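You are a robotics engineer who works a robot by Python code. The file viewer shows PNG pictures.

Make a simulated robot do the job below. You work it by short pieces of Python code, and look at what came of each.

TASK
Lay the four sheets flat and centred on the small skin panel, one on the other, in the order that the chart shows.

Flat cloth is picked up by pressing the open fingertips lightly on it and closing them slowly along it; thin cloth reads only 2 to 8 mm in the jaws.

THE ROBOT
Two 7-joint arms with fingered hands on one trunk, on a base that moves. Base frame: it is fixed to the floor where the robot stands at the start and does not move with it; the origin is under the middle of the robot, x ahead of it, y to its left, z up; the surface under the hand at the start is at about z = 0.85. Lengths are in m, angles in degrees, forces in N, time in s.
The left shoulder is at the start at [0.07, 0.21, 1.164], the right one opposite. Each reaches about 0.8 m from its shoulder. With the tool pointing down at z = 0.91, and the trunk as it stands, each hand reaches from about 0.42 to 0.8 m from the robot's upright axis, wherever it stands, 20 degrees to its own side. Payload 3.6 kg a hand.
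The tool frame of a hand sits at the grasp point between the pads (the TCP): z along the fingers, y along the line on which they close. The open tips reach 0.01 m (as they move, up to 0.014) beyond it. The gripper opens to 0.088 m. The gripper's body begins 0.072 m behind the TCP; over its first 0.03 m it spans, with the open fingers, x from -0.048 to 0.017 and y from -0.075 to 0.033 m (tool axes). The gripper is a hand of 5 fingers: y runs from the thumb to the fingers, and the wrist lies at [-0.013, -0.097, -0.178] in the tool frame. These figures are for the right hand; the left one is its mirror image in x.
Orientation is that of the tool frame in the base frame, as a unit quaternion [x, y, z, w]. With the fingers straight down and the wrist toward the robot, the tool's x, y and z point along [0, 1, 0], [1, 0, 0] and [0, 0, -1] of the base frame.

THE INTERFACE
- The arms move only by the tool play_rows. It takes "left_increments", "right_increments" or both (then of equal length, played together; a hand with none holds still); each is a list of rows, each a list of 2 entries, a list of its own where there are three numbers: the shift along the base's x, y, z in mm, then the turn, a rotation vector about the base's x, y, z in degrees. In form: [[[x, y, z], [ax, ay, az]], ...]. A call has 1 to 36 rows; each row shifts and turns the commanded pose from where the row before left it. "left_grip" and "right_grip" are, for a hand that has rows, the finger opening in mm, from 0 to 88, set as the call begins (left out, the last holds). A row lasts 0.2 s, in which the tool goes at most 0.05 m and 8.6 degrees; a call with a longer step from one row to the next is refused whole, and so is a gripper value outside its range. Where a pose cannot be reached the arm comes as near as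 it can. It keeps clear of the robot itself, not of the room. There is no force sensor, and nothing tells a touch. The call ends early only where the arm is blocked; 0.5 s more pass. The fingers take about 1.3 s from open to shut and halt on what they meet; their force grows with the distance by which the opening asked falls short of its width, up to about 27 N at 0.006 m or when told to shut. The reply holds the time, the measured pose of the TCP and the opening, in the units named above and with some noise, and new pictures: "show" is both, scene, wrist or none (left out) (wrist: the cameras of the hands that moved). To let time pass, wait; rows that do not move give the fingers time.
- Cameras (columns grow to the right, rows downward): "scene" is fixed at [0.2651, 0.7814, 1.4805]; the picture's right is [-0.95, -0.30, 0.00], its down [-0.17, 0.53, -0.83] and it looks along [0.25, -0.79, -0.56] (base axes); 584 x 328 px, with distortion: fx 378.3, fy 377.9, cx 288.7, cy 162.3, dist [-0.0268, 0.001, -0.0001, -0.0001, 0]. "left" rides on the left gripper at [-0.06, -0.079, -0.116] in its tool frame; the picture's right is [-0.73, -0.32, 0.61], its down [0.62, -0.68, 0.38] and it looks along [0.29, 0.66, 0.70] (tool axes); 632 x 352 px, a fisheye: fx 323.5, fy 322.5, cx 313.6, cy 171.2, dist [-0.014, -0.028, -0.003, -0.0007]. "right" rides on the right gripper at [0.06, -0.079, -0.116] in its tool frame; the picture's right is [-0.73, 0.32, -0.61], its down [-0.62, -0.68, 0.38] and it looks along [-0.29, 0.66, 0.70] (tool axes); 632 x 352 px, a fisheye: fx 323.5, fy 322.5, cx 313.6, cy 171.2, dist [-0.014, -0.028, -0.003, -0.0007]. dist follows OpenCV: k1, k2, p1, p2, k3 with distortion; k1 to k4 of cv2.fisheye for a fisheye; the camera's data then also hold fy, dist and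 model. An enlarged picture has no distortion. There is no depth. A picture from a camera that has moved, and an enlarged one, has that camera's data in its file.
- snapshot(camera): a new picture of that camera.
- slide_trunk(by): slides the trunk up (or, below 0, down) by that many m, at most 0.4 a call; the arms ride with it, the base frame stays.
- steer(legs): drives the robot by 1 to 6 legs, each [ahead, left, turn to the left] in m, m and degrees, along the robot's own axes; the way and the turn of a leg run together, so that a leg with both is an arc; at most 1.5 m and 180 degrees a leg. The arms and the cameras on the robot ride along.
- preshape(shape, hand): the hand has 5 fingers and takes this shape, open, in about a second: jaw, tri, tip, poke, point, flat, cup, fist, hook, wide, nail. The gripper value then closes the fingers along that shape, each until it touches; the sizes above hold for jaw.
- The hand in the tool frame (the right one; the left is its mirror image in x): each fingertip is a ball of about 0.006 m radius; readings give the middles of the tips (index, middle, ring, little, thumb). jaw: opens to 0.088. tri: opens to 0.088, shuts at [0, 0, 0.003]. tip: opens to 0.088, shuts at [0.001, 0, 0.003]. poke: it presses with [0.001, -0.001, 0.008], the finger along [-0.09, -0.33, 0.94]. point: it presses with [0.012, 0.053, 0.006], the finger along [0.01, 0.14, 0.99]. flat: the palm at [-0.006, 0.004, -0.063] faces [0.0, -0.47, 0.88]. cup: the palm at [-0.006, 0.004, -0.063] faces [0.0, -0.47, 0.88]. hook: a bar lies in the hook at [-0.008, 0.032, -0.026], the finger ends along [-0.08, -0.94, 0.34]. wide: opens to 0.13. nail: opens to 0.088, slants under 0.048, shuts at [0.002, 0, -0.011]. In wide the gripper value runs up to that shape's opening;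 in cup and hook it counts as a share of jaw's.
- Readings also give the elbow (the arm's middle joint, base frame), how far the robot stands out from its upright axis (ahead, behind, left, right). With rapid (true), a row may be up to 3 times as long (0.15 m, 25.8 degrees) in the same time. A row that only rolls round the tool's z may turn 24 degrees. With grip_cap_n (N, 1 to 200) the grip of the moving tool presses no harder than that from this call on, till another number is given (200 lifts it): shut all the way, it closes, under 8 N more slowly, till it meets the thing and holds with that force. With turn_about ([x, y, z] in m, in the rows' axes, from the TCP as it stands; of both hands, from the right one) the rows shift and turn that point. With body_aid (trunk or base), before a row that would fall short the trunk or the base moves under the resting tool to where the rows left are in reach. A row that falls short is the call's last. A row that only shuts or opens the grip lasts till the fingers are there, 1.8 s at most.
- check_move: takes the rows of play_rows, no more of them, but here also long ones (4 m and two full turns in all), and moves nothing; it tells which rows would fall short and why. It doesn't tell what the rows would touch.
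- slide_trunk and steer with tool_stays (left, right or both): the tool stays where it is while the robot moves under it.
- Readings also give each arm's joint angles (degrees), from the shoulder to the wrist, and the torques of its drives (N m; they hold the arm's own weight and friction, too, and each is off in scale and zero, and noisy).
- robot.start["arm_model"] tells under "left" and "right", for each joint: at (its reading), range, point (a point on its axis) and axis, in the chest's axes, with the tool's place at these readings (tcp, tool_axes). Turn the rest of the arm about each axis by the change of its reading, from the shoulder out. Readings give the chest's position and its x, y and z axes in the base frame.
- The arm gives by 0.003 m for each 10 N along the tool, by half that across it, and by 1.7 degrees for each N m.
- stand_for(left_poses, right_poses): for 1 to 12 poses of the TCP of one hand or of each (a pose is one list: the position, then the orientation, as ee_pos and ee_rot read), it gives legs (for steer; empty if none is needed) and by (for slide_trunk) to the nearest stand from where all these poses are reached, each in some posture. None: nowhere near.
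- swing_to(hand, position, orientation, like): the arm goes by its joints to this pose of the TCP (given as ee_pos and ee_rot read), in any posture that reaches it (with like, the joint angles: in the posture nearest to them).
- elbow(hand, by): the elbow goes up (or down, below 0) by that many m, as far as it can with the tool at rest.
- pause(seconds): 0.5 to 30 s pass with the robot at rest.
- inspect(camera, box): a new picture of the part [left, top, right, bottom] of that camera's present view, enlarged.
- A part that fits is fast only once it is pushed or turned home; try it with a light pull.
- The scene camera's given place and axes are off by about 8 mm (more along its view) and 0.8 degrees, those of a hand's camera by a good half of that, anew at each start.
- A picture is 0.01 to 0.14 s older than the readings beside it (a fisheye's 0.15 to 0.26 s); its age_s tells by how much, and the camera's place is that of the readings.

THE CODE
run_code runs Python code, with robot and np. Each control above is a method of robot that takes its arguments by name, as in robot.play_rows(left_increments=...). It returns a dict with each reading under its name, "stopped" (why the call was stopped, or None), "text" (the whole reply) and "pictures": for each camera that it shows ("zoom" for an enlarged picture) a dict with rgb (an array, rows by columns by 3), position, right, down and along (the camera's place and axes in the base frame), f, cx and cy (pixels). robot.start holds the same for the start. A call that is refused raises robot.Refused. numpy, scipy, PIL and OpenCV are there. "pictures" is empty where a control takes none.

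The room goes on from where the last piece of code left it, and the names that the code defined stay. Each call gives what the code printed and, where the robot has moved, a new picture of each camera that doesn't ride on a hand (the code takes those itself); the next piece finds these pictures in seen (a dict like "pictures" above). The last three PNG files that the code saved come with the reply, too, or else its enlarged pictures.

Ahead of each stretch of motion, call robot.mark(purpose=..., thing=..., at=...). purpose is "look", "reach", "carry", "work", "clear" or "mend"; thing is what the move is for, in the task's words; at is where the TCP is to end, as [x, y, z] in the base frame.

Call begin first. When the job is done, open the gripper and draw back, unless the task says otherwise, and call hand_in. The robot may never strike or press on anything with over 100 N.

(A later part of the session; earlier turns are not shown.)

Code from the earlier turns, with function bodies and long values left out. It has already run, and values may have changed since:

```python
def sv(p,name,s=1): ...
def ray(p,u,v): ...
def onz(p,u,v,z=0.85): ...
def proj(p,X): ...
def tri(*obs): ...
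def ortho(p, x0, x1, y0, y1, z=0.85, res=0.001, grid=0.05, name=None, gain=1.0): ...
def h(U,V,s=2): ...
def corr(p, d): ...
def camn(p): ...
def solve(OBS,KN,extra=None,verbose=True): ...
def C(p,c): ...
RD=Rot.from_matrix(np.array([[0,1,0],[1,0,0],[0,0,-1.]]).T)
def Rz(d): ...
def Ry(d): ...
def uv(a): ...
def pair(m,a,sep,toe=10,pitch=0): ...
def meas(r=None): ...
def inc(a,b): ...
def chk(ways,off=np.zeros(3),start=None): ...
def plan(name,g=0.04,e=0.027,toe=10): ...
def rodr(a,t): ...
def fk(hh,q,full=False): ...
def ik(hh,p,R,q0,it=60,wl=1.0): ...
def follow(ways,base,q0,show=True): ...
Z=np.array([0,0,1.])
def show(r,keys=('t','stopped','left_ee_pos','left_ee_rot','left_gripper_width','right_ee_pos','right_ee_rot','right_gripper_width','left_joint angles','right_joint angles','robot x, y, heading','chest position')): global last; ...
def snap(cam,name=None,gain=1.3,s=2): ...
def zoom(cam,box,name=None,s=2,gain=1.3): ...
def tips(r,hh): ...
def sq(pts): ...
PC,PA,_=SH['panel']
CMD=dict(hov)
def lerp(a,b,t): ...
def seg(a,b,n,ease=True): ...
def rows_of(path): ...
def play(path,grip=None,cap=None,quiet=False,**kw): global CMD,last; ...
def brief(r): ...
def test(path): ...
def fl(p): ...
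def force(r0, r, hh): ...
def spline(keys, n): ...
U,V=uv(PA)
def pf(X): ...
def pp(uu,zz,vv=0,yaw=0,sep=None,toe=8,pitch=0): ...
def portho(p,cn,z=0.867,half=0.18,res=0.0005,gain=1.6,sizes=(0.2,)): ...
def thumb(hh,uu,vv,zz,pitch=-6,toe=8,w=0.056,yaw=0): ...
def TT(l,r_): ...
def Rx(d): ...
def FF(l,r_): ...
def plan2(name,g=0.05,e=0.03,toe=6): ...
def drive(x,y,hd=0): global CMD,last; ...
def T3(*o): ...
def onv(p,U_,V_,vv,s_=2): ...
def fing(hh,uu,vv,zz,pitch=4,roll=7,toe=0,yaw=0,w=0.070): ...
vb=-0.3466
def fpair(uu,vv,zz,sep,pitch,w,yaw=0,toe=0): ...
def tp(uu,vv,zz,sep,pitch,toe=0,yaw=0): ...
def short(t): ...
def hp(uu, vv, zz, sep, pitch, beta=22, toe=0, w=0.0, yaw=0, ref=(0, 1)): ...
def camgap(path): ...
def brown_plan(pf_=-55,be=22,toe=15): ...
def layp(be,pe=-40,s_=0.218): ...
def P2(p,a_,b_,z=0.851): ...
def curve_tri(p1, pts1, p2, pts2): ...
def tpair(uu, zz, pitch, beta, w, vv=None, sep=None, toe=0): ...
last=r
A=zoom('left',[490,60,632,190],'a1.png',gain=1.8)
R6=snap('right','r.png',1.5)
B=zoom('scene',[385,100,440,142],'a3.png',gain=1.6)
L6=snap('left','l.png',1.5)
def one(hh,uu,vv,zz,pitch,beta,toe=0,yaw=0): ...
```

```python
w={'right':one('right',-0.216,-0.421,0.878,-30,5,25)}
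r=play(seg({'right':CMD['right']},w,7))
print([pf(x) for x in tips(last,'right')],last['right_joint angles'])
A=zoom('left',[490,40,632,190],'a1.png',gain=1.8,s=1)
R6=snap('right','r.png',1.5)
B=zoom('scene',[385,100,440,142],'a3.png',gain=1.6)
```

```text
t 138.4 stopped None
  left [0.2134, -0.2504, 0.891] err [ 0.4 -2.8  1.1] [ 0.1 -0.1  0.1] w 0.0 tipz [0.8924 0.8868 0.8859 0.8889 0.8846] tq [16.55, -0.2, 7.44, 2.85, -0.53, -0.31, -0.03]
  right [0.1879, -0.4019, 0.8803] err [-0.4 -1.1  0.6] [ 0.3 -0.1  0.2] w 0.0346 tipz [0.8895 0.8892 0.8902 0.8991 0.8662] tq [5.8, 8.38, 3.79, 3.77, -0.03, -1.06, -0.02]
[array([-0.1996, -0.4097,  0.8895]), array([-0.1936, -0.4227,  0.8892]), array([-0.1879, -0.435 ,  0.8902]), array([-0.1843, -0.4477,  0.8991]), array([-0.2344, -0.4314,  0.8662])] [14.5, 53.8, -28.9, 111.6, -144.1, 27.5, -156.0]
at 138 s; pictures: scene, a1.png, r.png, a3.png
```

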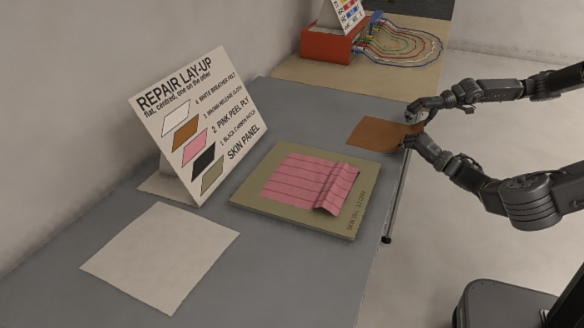

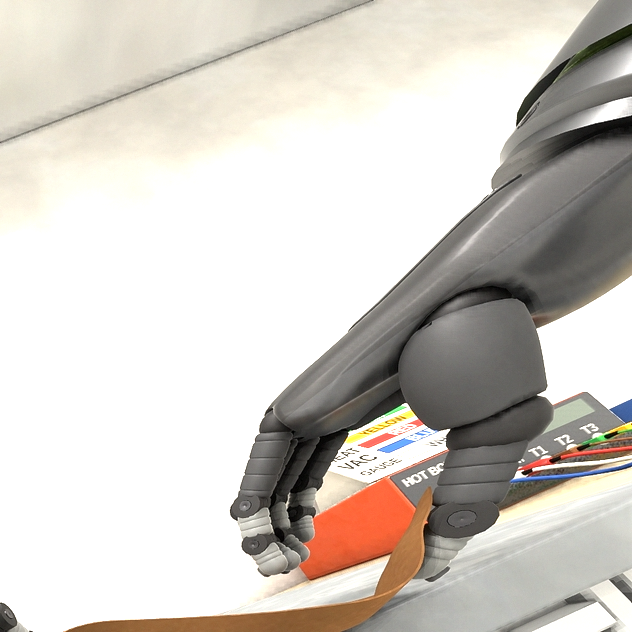

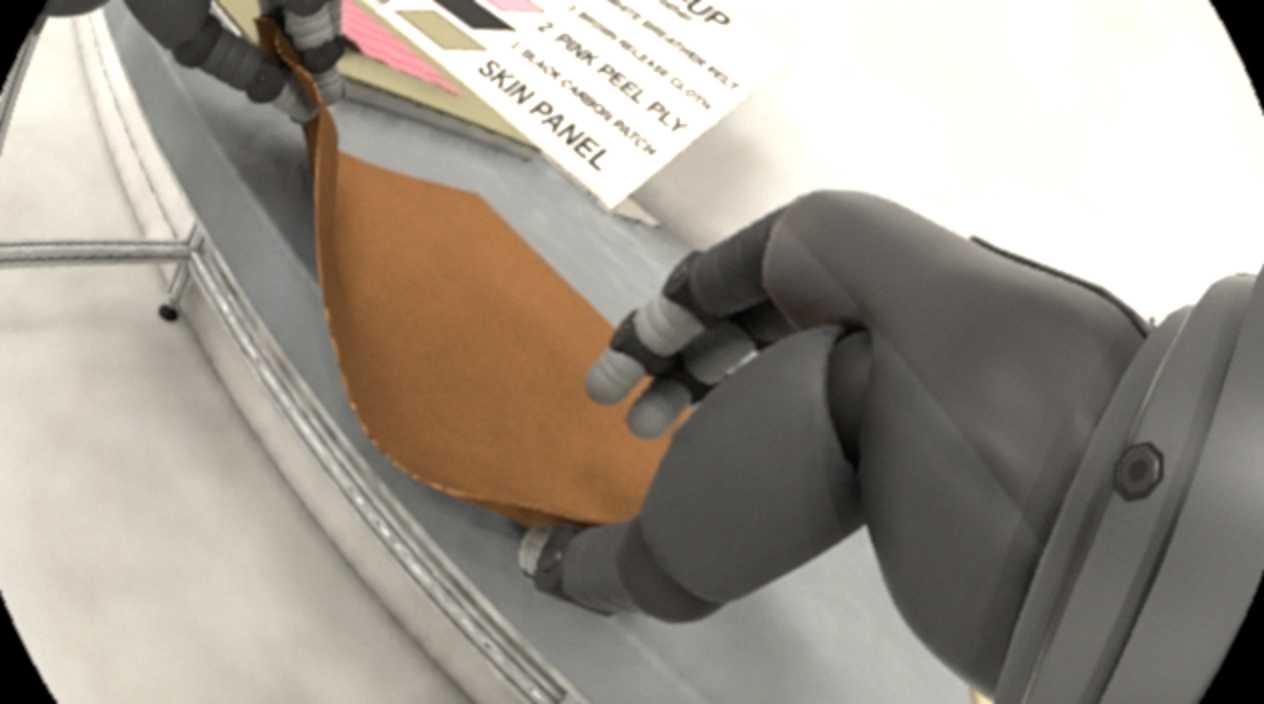

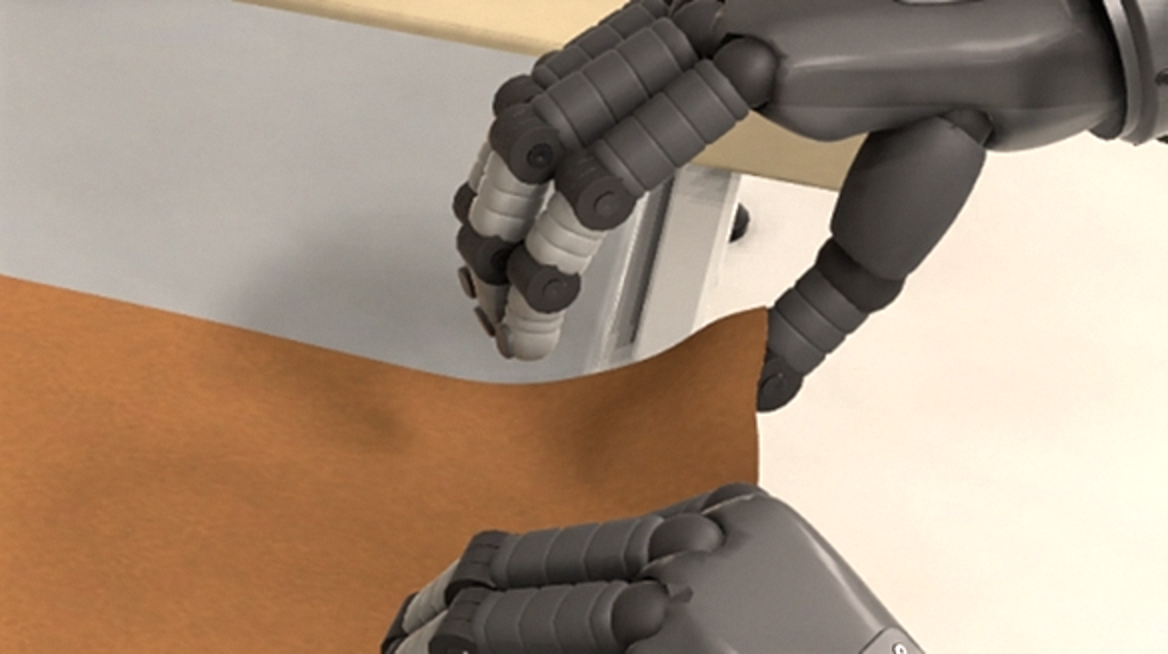

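```python
print({h:(np.round(CMD[h][0],4),np.round(CMD[h][1].as_quat(),3)) for h in CMD})
print(last['text'])
```

```text
{'left': (array([ 0.213 , -0.2476,  0.8899]), array([0.691, 0.486, 0.205, 0.495])), 'right': (array([ 0.1883, -0.4008,  0.8797]), array([0.541, 0.799, 0.236, 0.113]))}
t: 138.4
left_ee_pos: [0.2134, -0.2504, 0.891]
left_ee_rot: [0.69, 0.485, 0.206, 0.495]
left_gripper_width: 0.0
left_shape: jaw
left_fingertips: [[-0.0043, 0.0021, 0.003], [0.0111, -0.0007, 0.0033], [0.0231, -0.0009, -0.0005], [0.0354, 0.0008, -0.0098], [0.0015, -0.0057, 0.0026]]
left_joint angles: [60.4, 19.9, -105.8, 89.3, -56.4, -64.9, 134.7]
left_joint torques: [16.55, -0.2, 7.44, 2.85, -0.53, -0.31, -0.03]
left_elbow: [-0.035, 0.1037, 1.011]
right_ee_pos: [0.1879, -0.4019, 0.8803]
right_ee_rot: [0.54, 0.799, 0.239, 0.112]
right_gripper_width: 0.0346
right_shape: jaw
right_fingertips: [[0.0041, 0.0231, 0.0032], [-0.0102, 0.0229, 0.0021], [-0.0236, 0.0233, 0.0], [-0.0358, 0.026, -0.0099], [-0.0008, -0.0238, 0.0024]]
right_joint angles: [14.5, 53.8, -28.9, 111.6, -144.1, 27.5, -156.0]
right_joint torques: [5.8, 8.38, 3.79, 3.77, -0.03, -1.06, -0.02]
right_elbow: [-0.2216, -0.632, 0.9831]
right joints allow a turn about the tool's z of: [20.0, -10.0]
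trunk travel left (down, up): [-0.699, 0.241]
robot x, y, heading: [-0.3625, -0.179, -0.4]
stands out: [0.592, 0.267, 0.357, 0.529]
chest position: [-0.3586, -0.1807, 1.1626]
chest axes: [[0.9999, -0.0104, -0.0025], [0.0104, 0.9999, 0.001], [0.0025, -0.001, 1.0]]
at 138 s; pictures: none, as the robot has not moved
```

```python
pR=snap('right','r.png',1.5); pL=snap('left','l.png',1.5); pS=snap('scene','s.png',1.3)
print([pf(t) for t in tips(last,'right')]); print([pf(t) for t in tips(last,'left')])
```

```text
[array([-0.1996, -0.4097,  0.8895]), array([-0.1936, -0.4227,  0.8892]), array([-0.1879, -0.435 ,  0.8902]), array([-0.1843, -0.4477,  0.8991]), array([-0.2344, -0.4314,  0.8662])]
[array([-0.202 , -0.2748,  0.8924]), array([-0.1974, -0.261 ,  0.8868]), array([-0.196 , -0.2485,  0.8859]), array([-0.1981, -0.2334,  0.8889]), array([-0.2038, -0.2694,  0.8846])]
at 138 s; pictures: r.png, l.png, s.png
```

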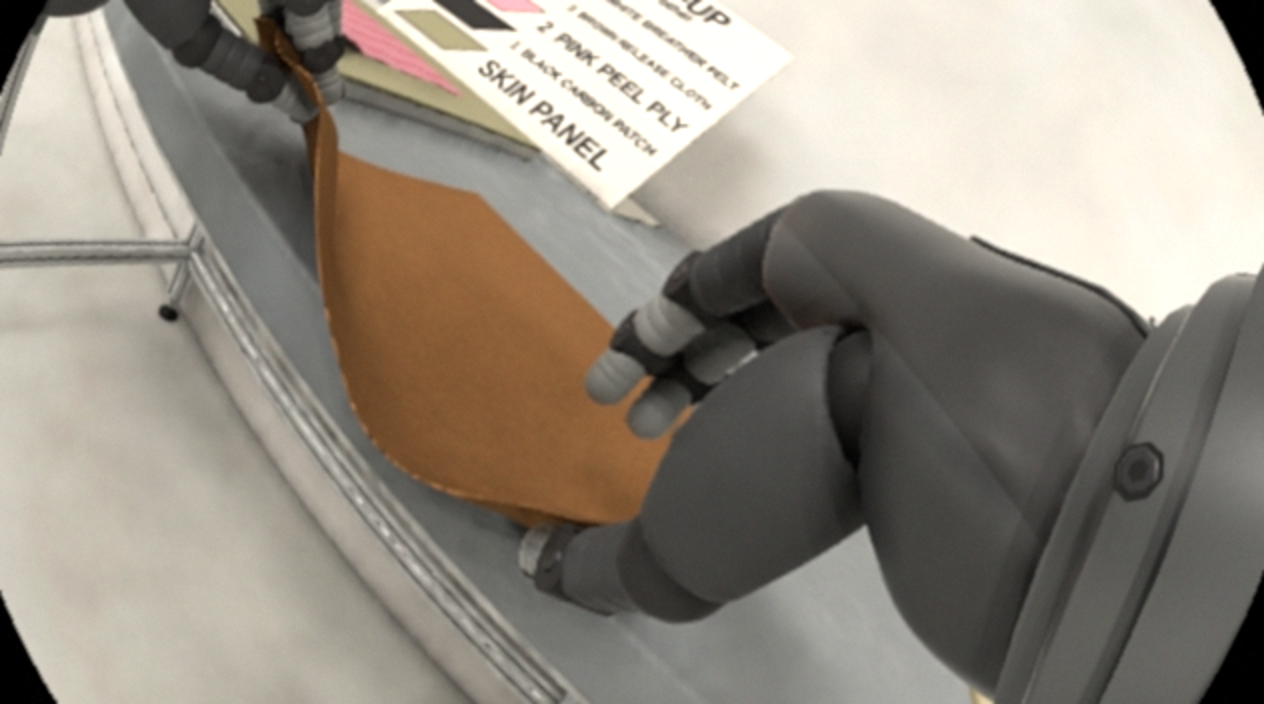

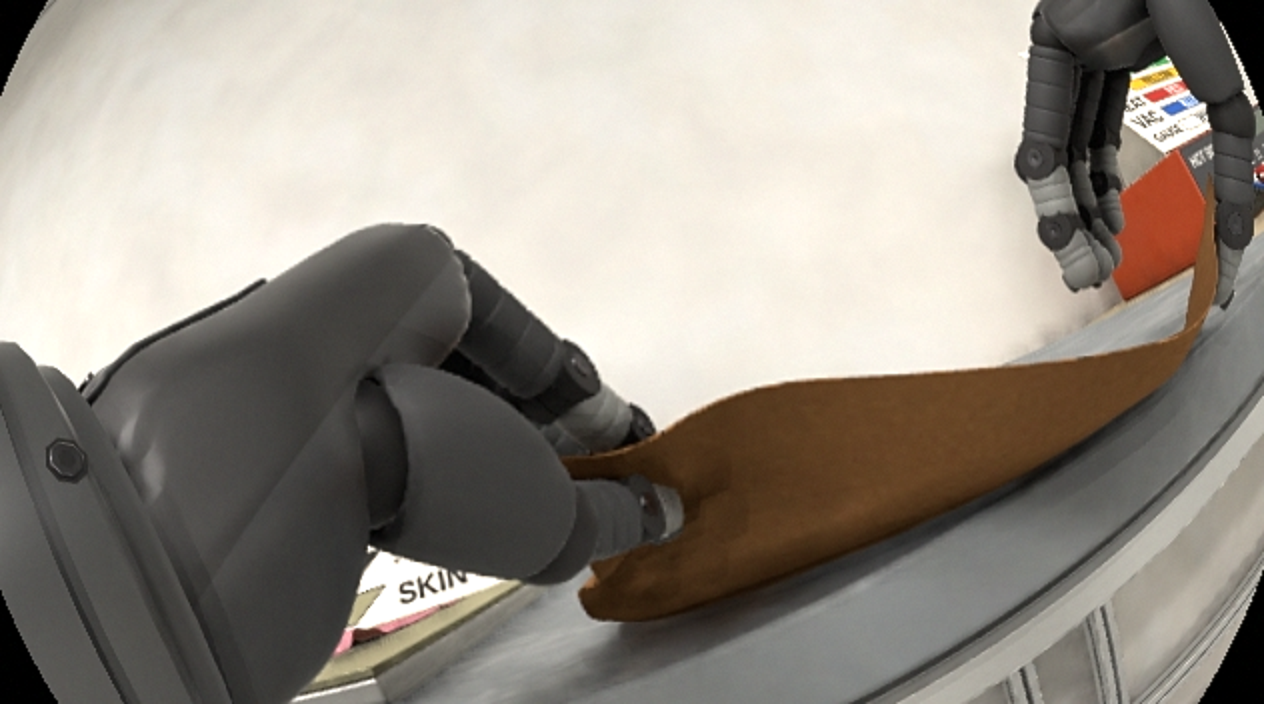

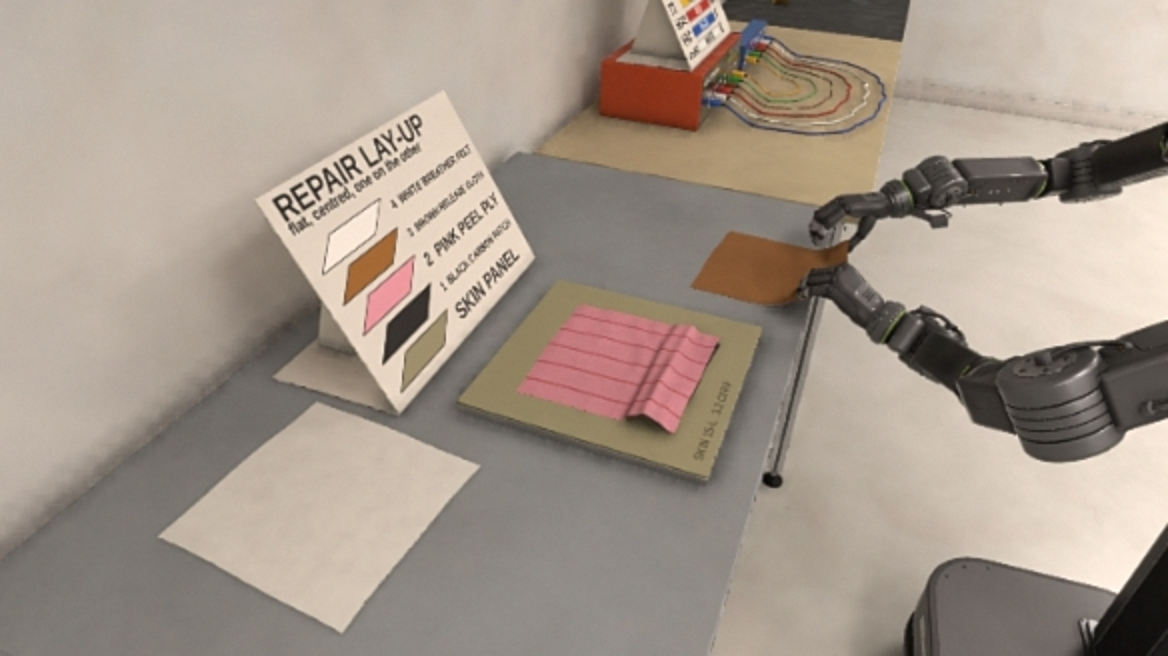

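```python
robot.mark(purpose='reach',thing='brown release cloth',at=fl(CMD['right'][0]))
r=play([{'right':CMD['right']}]*3,grip=0,cap=10)
print(r['right_fingertips'],r['right_gripper_width'])
pR=snap('right','r.png',1.5); pL=snap('left','l.png',1.5)
```

```text
t 140.8 stopped None
  left [0.2133, -0.2506, 0.8911] err [ 0.3 -3.   1.2] [ 0.1 -0.2  0.1] w 0.0 tipz [0.8925 0.8869 0.886  0.8891 0.8847] tq [16.36, -0.8, 6.93, 2.8, -0.62, -0.27, 0.0]
  right [0.188, -0.4016, 0.8802] err [-0.3 -0.8  0.5] [ 0.4 -0.2  0.3] w 0.0 tipz [0.8795 0.878  0.8773 0.8856 0.8737] tq [5.61, 7.98, 4.0, 3.89, -0.14, -0.92, 0.01]
[[0.0033, 0.0039, 0.0034], [-0.0104, 0.0034, 0.0036], [-0.0231, -0.002, 0.0001], [-0.0363, 0.0, -0.0096], [0.0, -0.0058, 0.0042]] 0.0
at 141 s; pictures: scene, r.png, l.png
```

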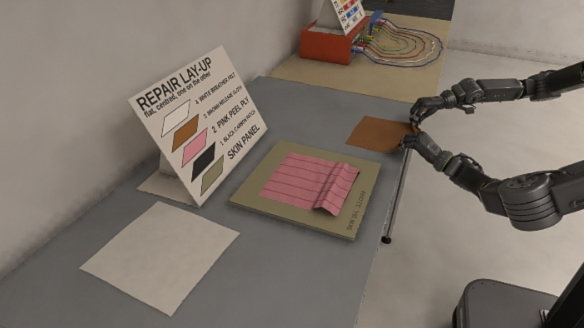

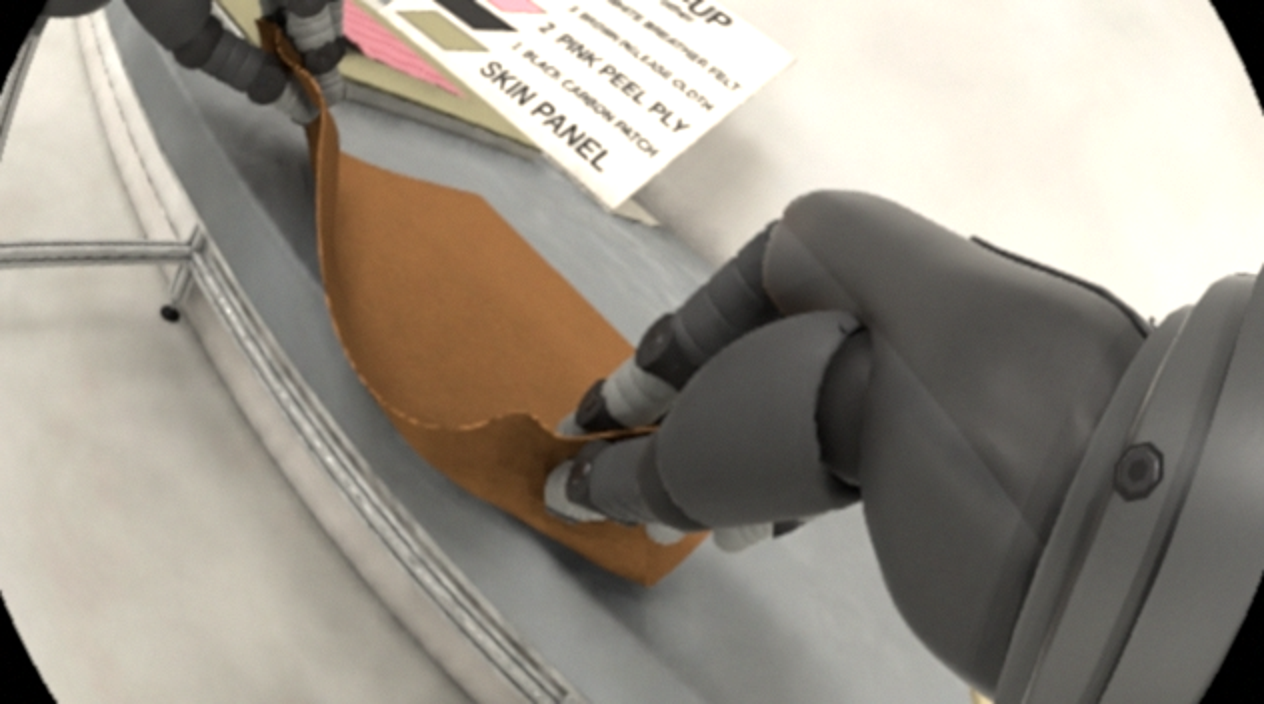

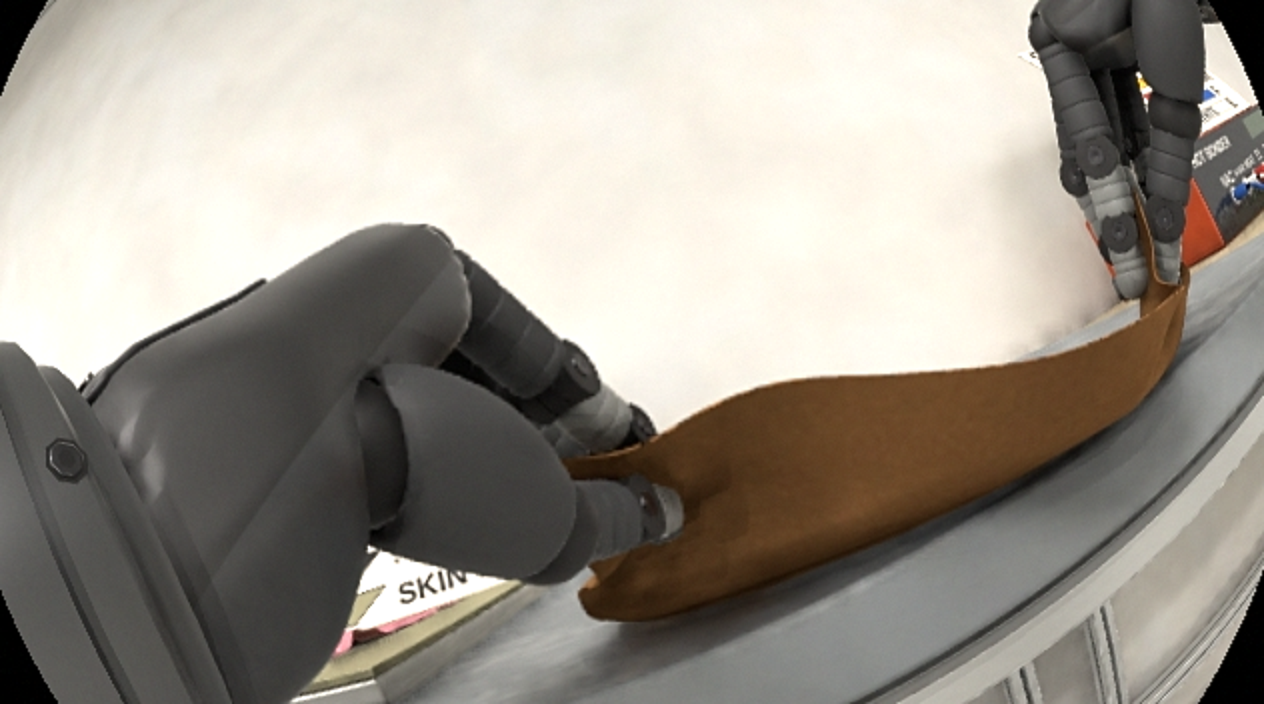

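```python
k1=hp(-0.17,vb,0.96,0.158,-35,28); k2=hp(-0.085,vb,1.1,0.160,-15,28)
path=spline([CMD,k1,k2],14)
print(test(path)); print(camgap(path))
for w in path: print(pf(w['left'][0]),pf(w['right'][0]),round(np.linalg.norm(w['left'][0]-w['right'][0]),4))
```

```text
every row is in reach

0.163
[-0.2017 -0.2668  0.8967] [-0.2124 -0.4222  0.8878] 0.156
[-0.1976 -0.2668  0.9062] [-0.2062 -0.4231  0.8992] 0.1567
[-0.1921 -0.2668  0.9186] [-0.1982 -0.4241  0.9136] 0.1575
[-0.1851 -0.2668  0.9334] [-0.1887 -0.4252  0.9306] 0.1585
[-0.1766 -0.2667  0.9506] [-0.1779 -0.4261  0.9496] 0.1594
[-0.1668 -0.2666  0.9695] [-0.166  -0.4268  0.9701] 0.1602
[-0.1559 -0.2665  0.9895] [-0.1535 -0.4273  0.9912] 0.1608
[-0.1441 -0.2664  1.0099] [-0.1409 -0.4277  1.0124] 0.1614
[-0.132  -0.2663  1.0301] [-0.1286 -0.428   1.0327] 0.1618
[-0.1202 -0.2661  1.0491] [-0.117  -0.4281  1.0516] 0.1621
[-0.109  -0.266   1.0664] [-0.1065 -0.4281  1.0684] 0.1621
[-0.0992 -0.2659  1.0813] [-0.0976 -0.4279  1.0826] 0.1621
[-0.0913 -0.2657  1.0932] [-0.0905 -0.4277  1.0938] 0.162
[-0.0855 -0.2657  1.1017] [-0.0855 -0.4275  1.1017] 0.1619
at 142 s; pictures: scene
```

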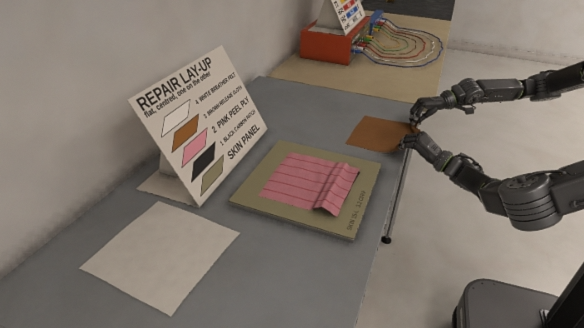

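```python
robot.mark(purpose='carry',thing='brown release cloth',at=fl(k2['right'][0]))
r=play(path)
pR=snap('right','r.png',1.5); pL=snap('left','l.png',1.5); pS=snap('scene','s.png',1.3)
```

```text
t 145.8 stopped None
  left [0.3316, -0.2582, 1.1027] err [-0.1 -2.3  1. ] [ 0.2 -0.1 -0.2] w 0.0 tipz [1.1022 1.0947 1.0925 1.0953 1.0991] tq [22.09, 1.31, 7.67, -2.68, -0.34, 0.28, -0.02]
  right [0.3181, -0.4189, 1.1023] err [-0.6 -1.6  0.6] [ 0.2 -0.1 -0.1] w 0.0 tipz [1.101  1.0943 1.0912 1.0939 1.099 ] tq [9.4, 3.34, 3.38, 3.37, 0.02, -0.91, 0.01]
at 146 s; pictures: scene, r.png, l.png, s.png
```

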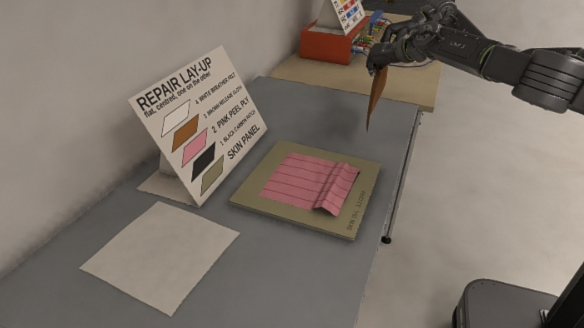

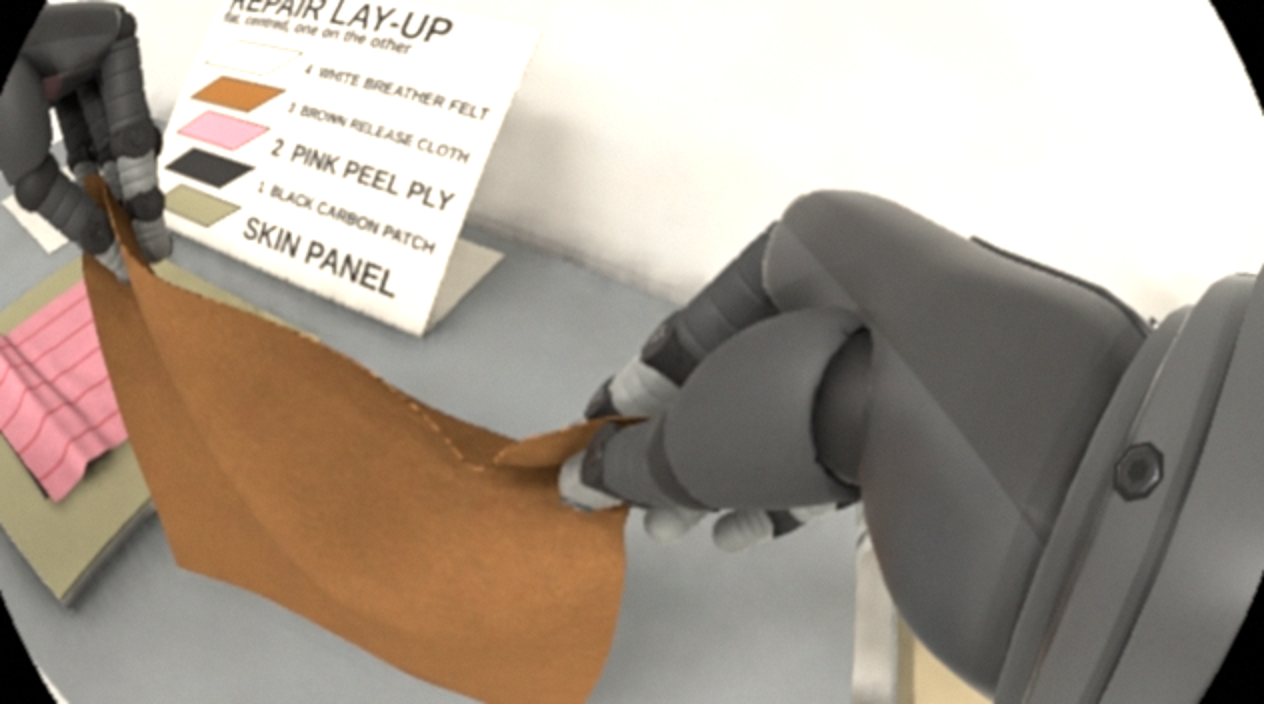

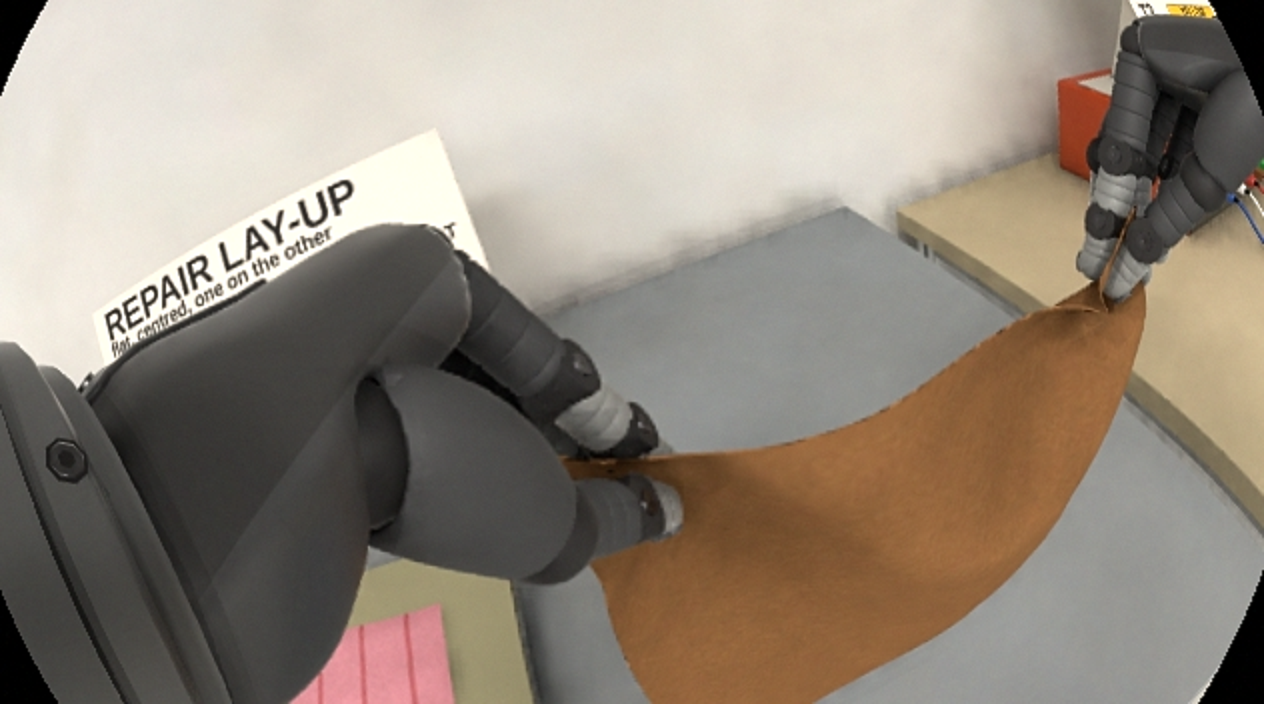

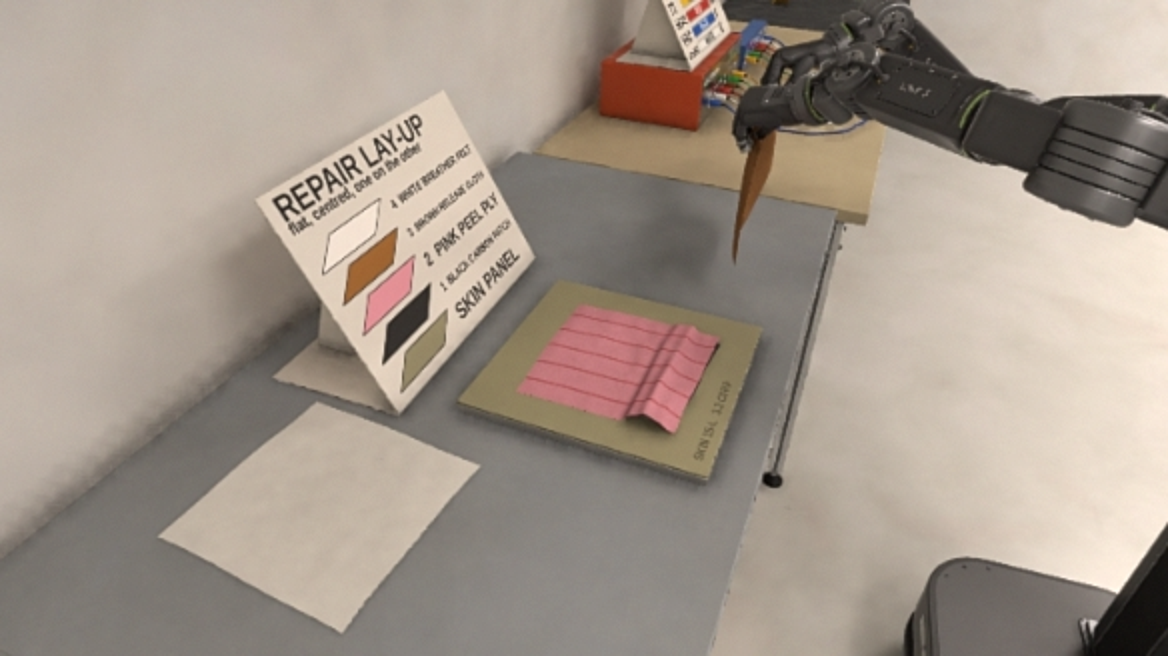

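```python
print(T3((pR,178,567),(pS,735,263)))
zS=zoom('scene',[340,50,420,140],'z.png',2,1.4)
print(zS['rgb'].shape)
```

```text
(array([-0.094 , -0.2451,  0.9117]), [0.0011, 0.0011])
(327, 584, 3)
at 146 s; pictures: z.png
```

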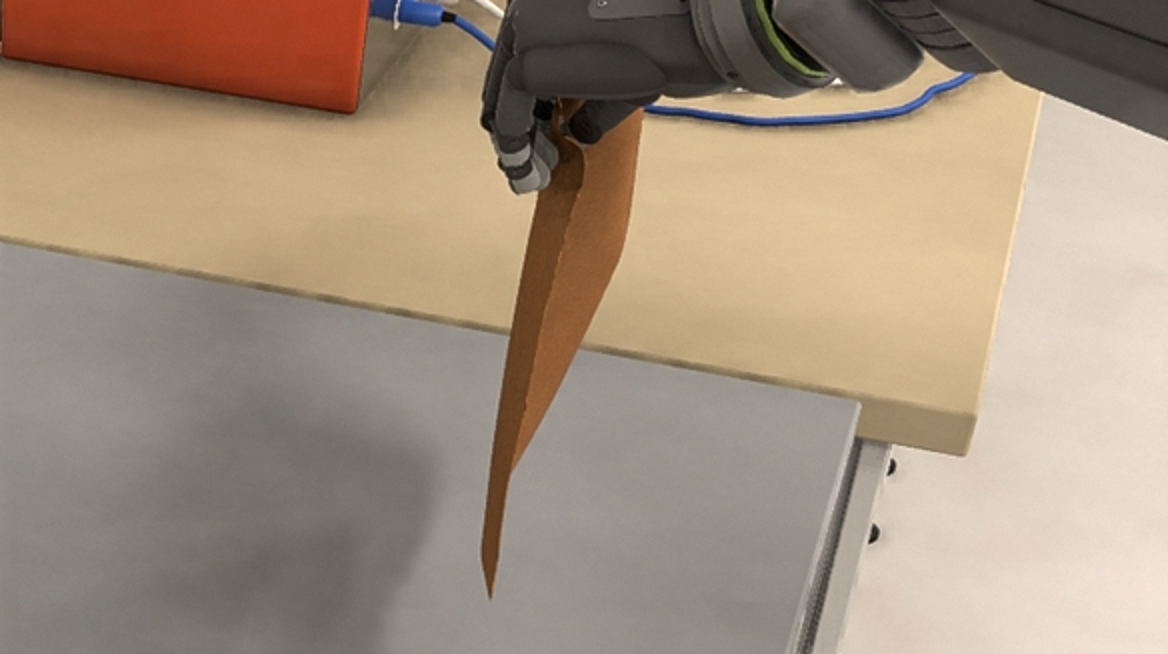

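```python
s=0.218
x0,y0,h0=last['robot x, y, heading']
for bx,by in [(-0.14,0.15),(-0.14,0.17),(-0.12,0.17)]:
    off=np.array([bx-x0,by-y0,0])
    ways=[hp(s/2+0.01,0.004,1.07,0.16,-15,28),hp(0.085,0.004,1.03,0.16,-20,28),hp(0.03,0.004,0.99,0.16,-25,28),hp(-0.03,0.004,0.945,0.16,-35,28),hp(-s/2+0.03,0.004,0.90,0.16,-45,28),hp(-s/2-0.03,0,0.92,0.16,-40,28)]
    print(bx,by,short(chk(ways,off)['text']), pf(CMD['left'][0]+off),pf(CMD['right'][0]+off))
```

```text
-0.14 0.15 every row is in reach [0.11   0.0801 1.1017] [ 0.11   -0.0818  1.1017]
-0.14 0.17 every row is in reach [0.1084 0.1    1.1017] [ 0.1084 -0.0619  1.1017]
-0.12 0.17 every row is in reach [0.1284 0.1016 1.1017] [ 0.1284 -0.0603  1.1017]
at 146 s; pictures: scene
```

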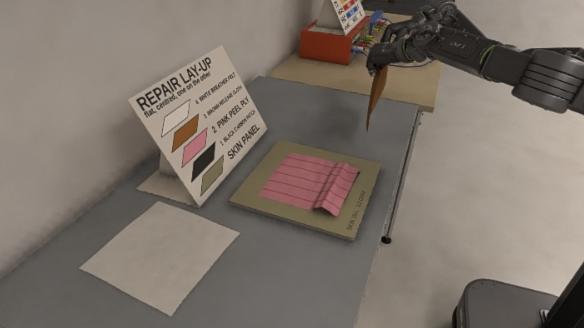

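```python
robot.mark(purpose='carry',thing='brown release cloth',at=fl(hp(0.115,0.005,1.1,0.16,-15,28)['right'][0]))
r=drive(-0.135,0.157)
print(pf(CMD['left'][0]),pf(CMD['right'][0]))
pR=snap('right','r.png',1.5); pL=snap('left','l.png',1.5); zS=zoom('scene',[215,60,385,230],'z.png',2,1.4)
```

```text
148.7 None [-0.1281, 0.1545, -1.0] [0.5599, 0.0695, 1.1042] [0.5463, -0.0907, 1.1026]
[0.116  0.0769 1.1042] [ 0.1153 -0.0838  1.1026]
at 150 s; pictures: scene, r.png, l.png, z.png
```

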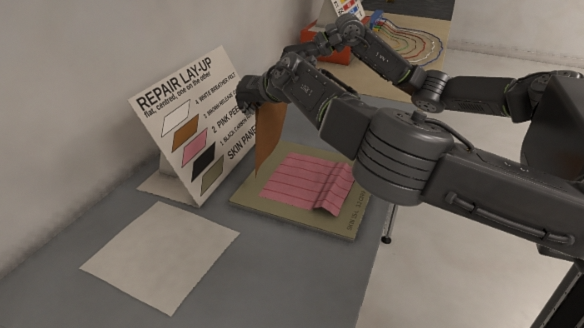

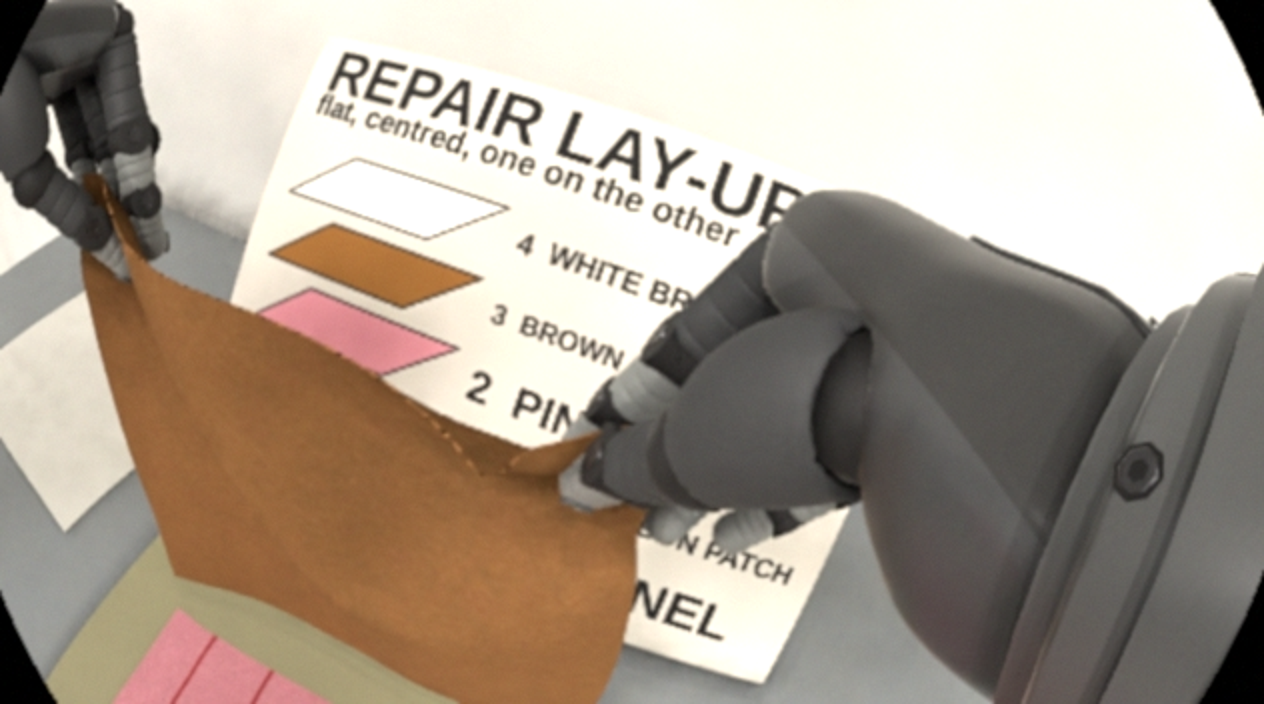

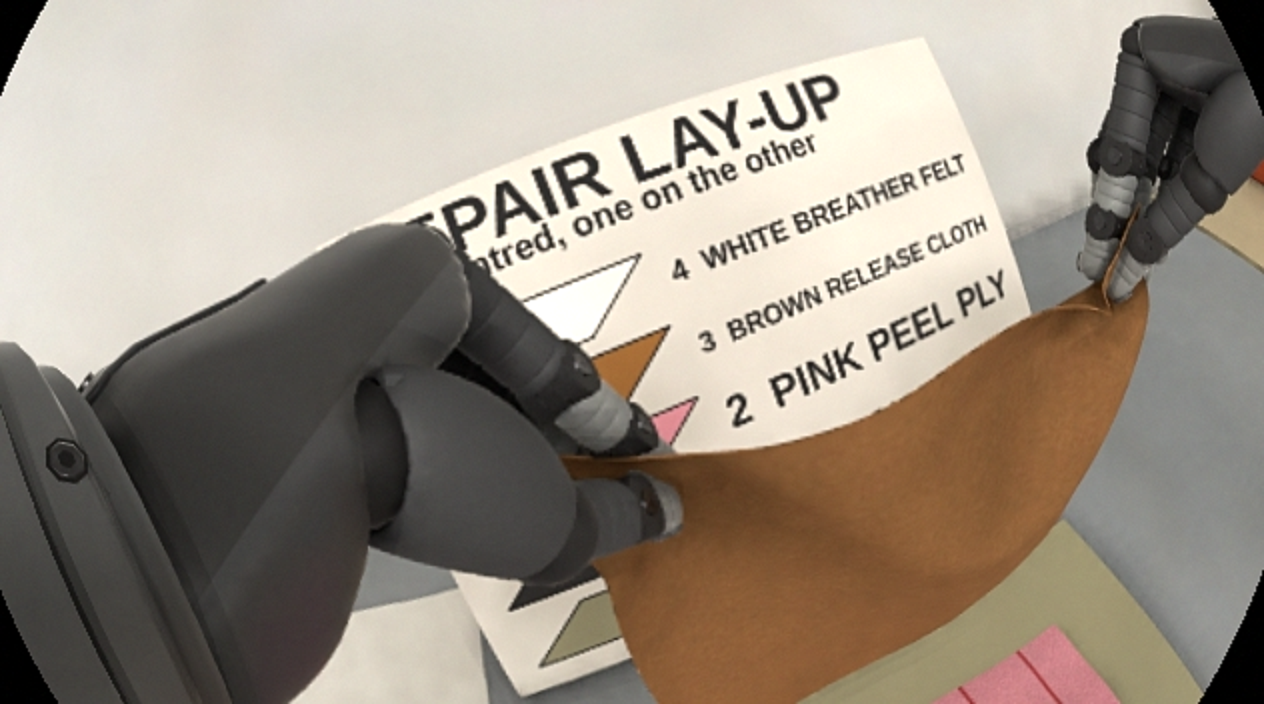

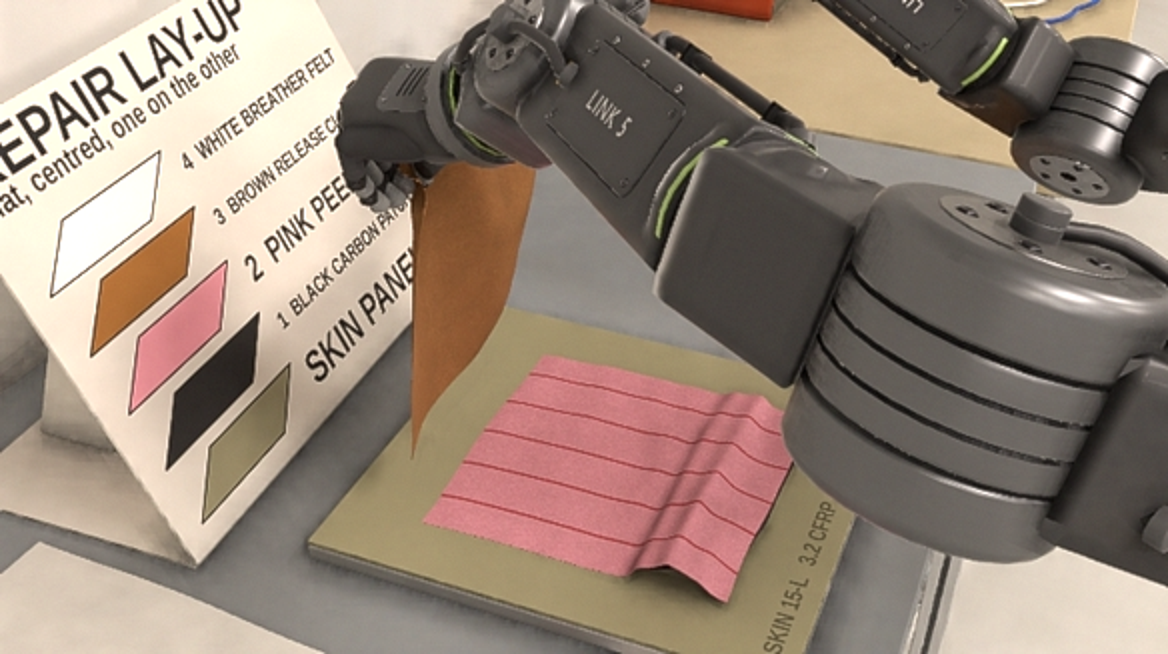

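```python
print('ll',T3((pR,175,573),(zS,412,460)))
print('pink fl',P2(pR,178,609,0.868),P2(zS,422,522,0.868),T3((pR,178,609),(zS,422,522)))
print('pink fr',P2(pL,1055,626,0.868),P2(zS,543,355,0.868),T3((pL,1055,626),(zS,543,355)))
print('panel fl',P2(zS,308,543,0.8652),'fr',P2(pL,1063,521,0.8652))
zL=zoom('left',[380,200,600,352],'zl.png',2,1.5)
print('lr guess',onv(zS,505,305,-0.117))
```

```text
ll (array([0.108 , 0.1025, 0.9065]), [0.0039, 0.0039])
pink fl [0.0975 0.1083 0.868 ] [0.1    0.1141 0.868 ] (array([0.1   , 0.1109, 0.8647]), [0.0016, 0.0016])
pink fr [ 0.102  -0.1038  0.868 ] [ 0.1032 -0.1037  0.868 ] (array([ 0.1025, -0.1035,  0.8682]), [0.0006, 0.0006])
panel fl [0.1594 0.1598 0.8652] fr [ 0.16   -0.1587  0.8652]
lr guess [ 0.1413 -0.117   0.8961]
at 150 s; pictures: zl.png
```

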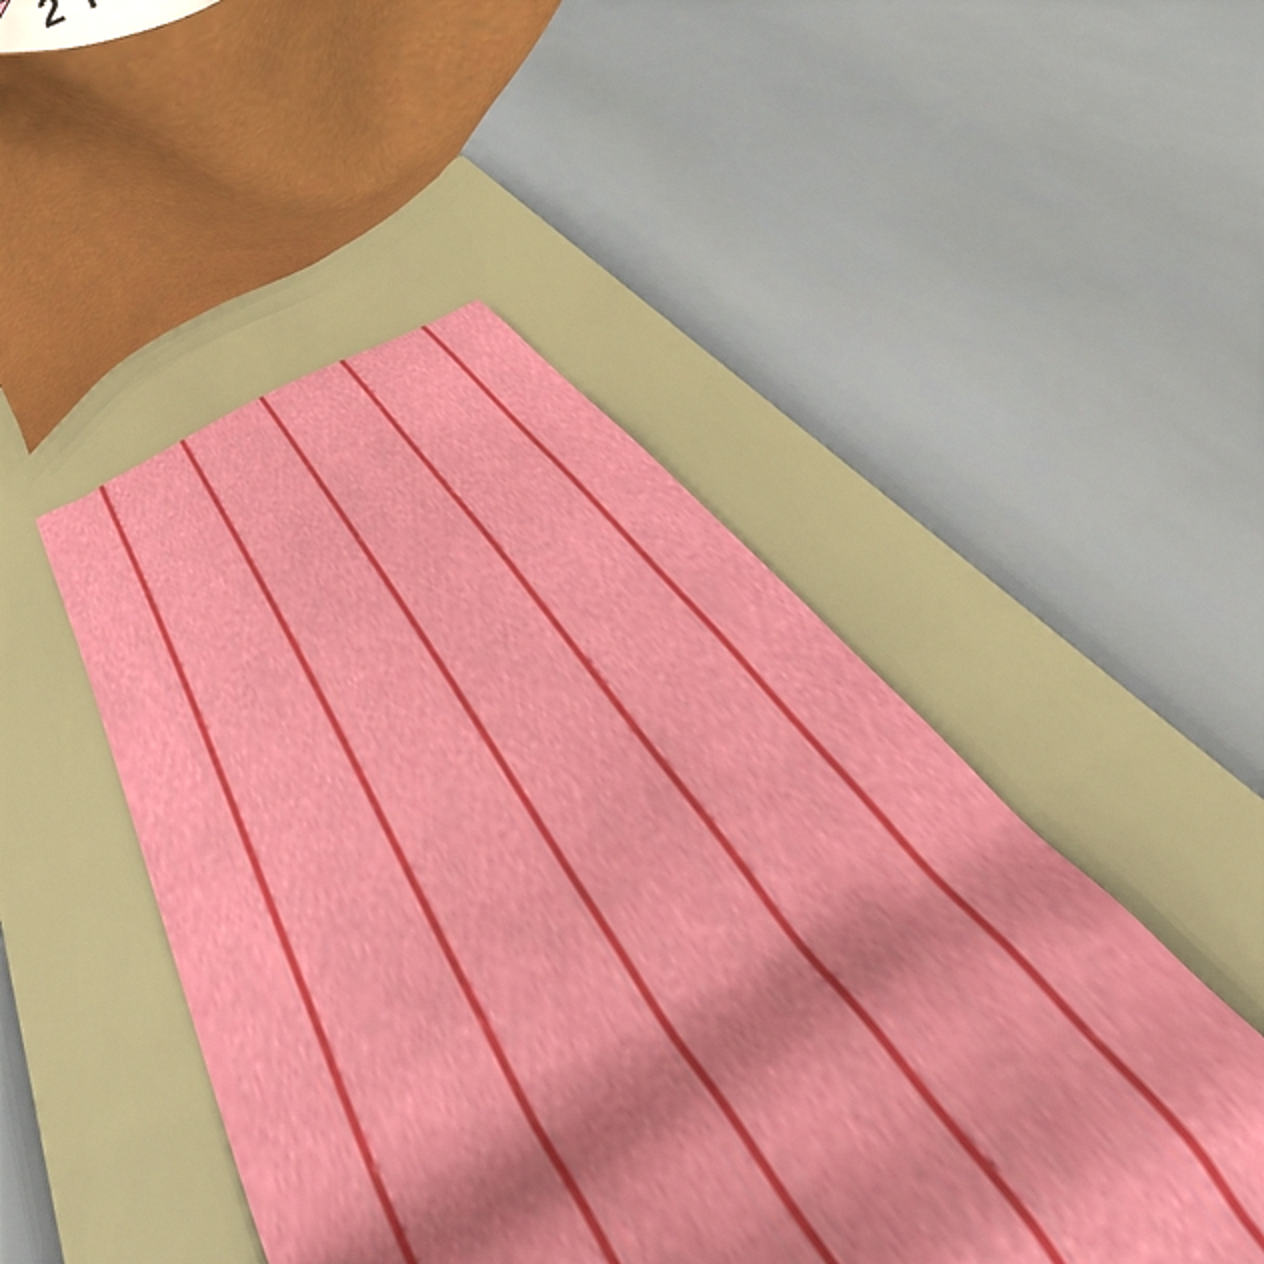

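```python
zR=zoom('right',[60,230,330,352],'zr.png',2,1.5)
zS2=zoom('scene',[245,120,305,190],'zs.png',2,1.4)
print('ll',T3((zL,30,455),(zS,412,460)),T3((zL,30,455),(pR,175,573)))
print('lr',T3((zL,438,178),(zS,505,305)))
for q in [(30,455),(100,381),(160,340),(230,300),(300,270),(370,228),(438,178)]: print(q,P2(zL,*q,0.91))
```

```text
ll (array([0.1093, 0.1059, 0.9103]), [0.0008, 0.0008]) (array([0.1094, 0.1065, 0.8987]), [0.0027, 0.0027])
lr (array([ 0.1435, -0.1205,  0.8939]), [0.0007, 0.0007])
(30, 455) [0.1086 0.1057 0.91  ]
(100, 381) [0.1212 0.0689 0.91  ]
(160, 340) [0.1255 0.0386 0.91  ]
(230, 300) [0.1281 0.0035 0.91  ]
(300, 270) [ 0.1274 -0.03    0.91  ]
(370, 228) [ 0.1308 -0.068   0.91  ]
(438, 178) [ 0.1376 -0.1102  0.91  ]
at 150 s; pictures: zr.png, zs.png
```

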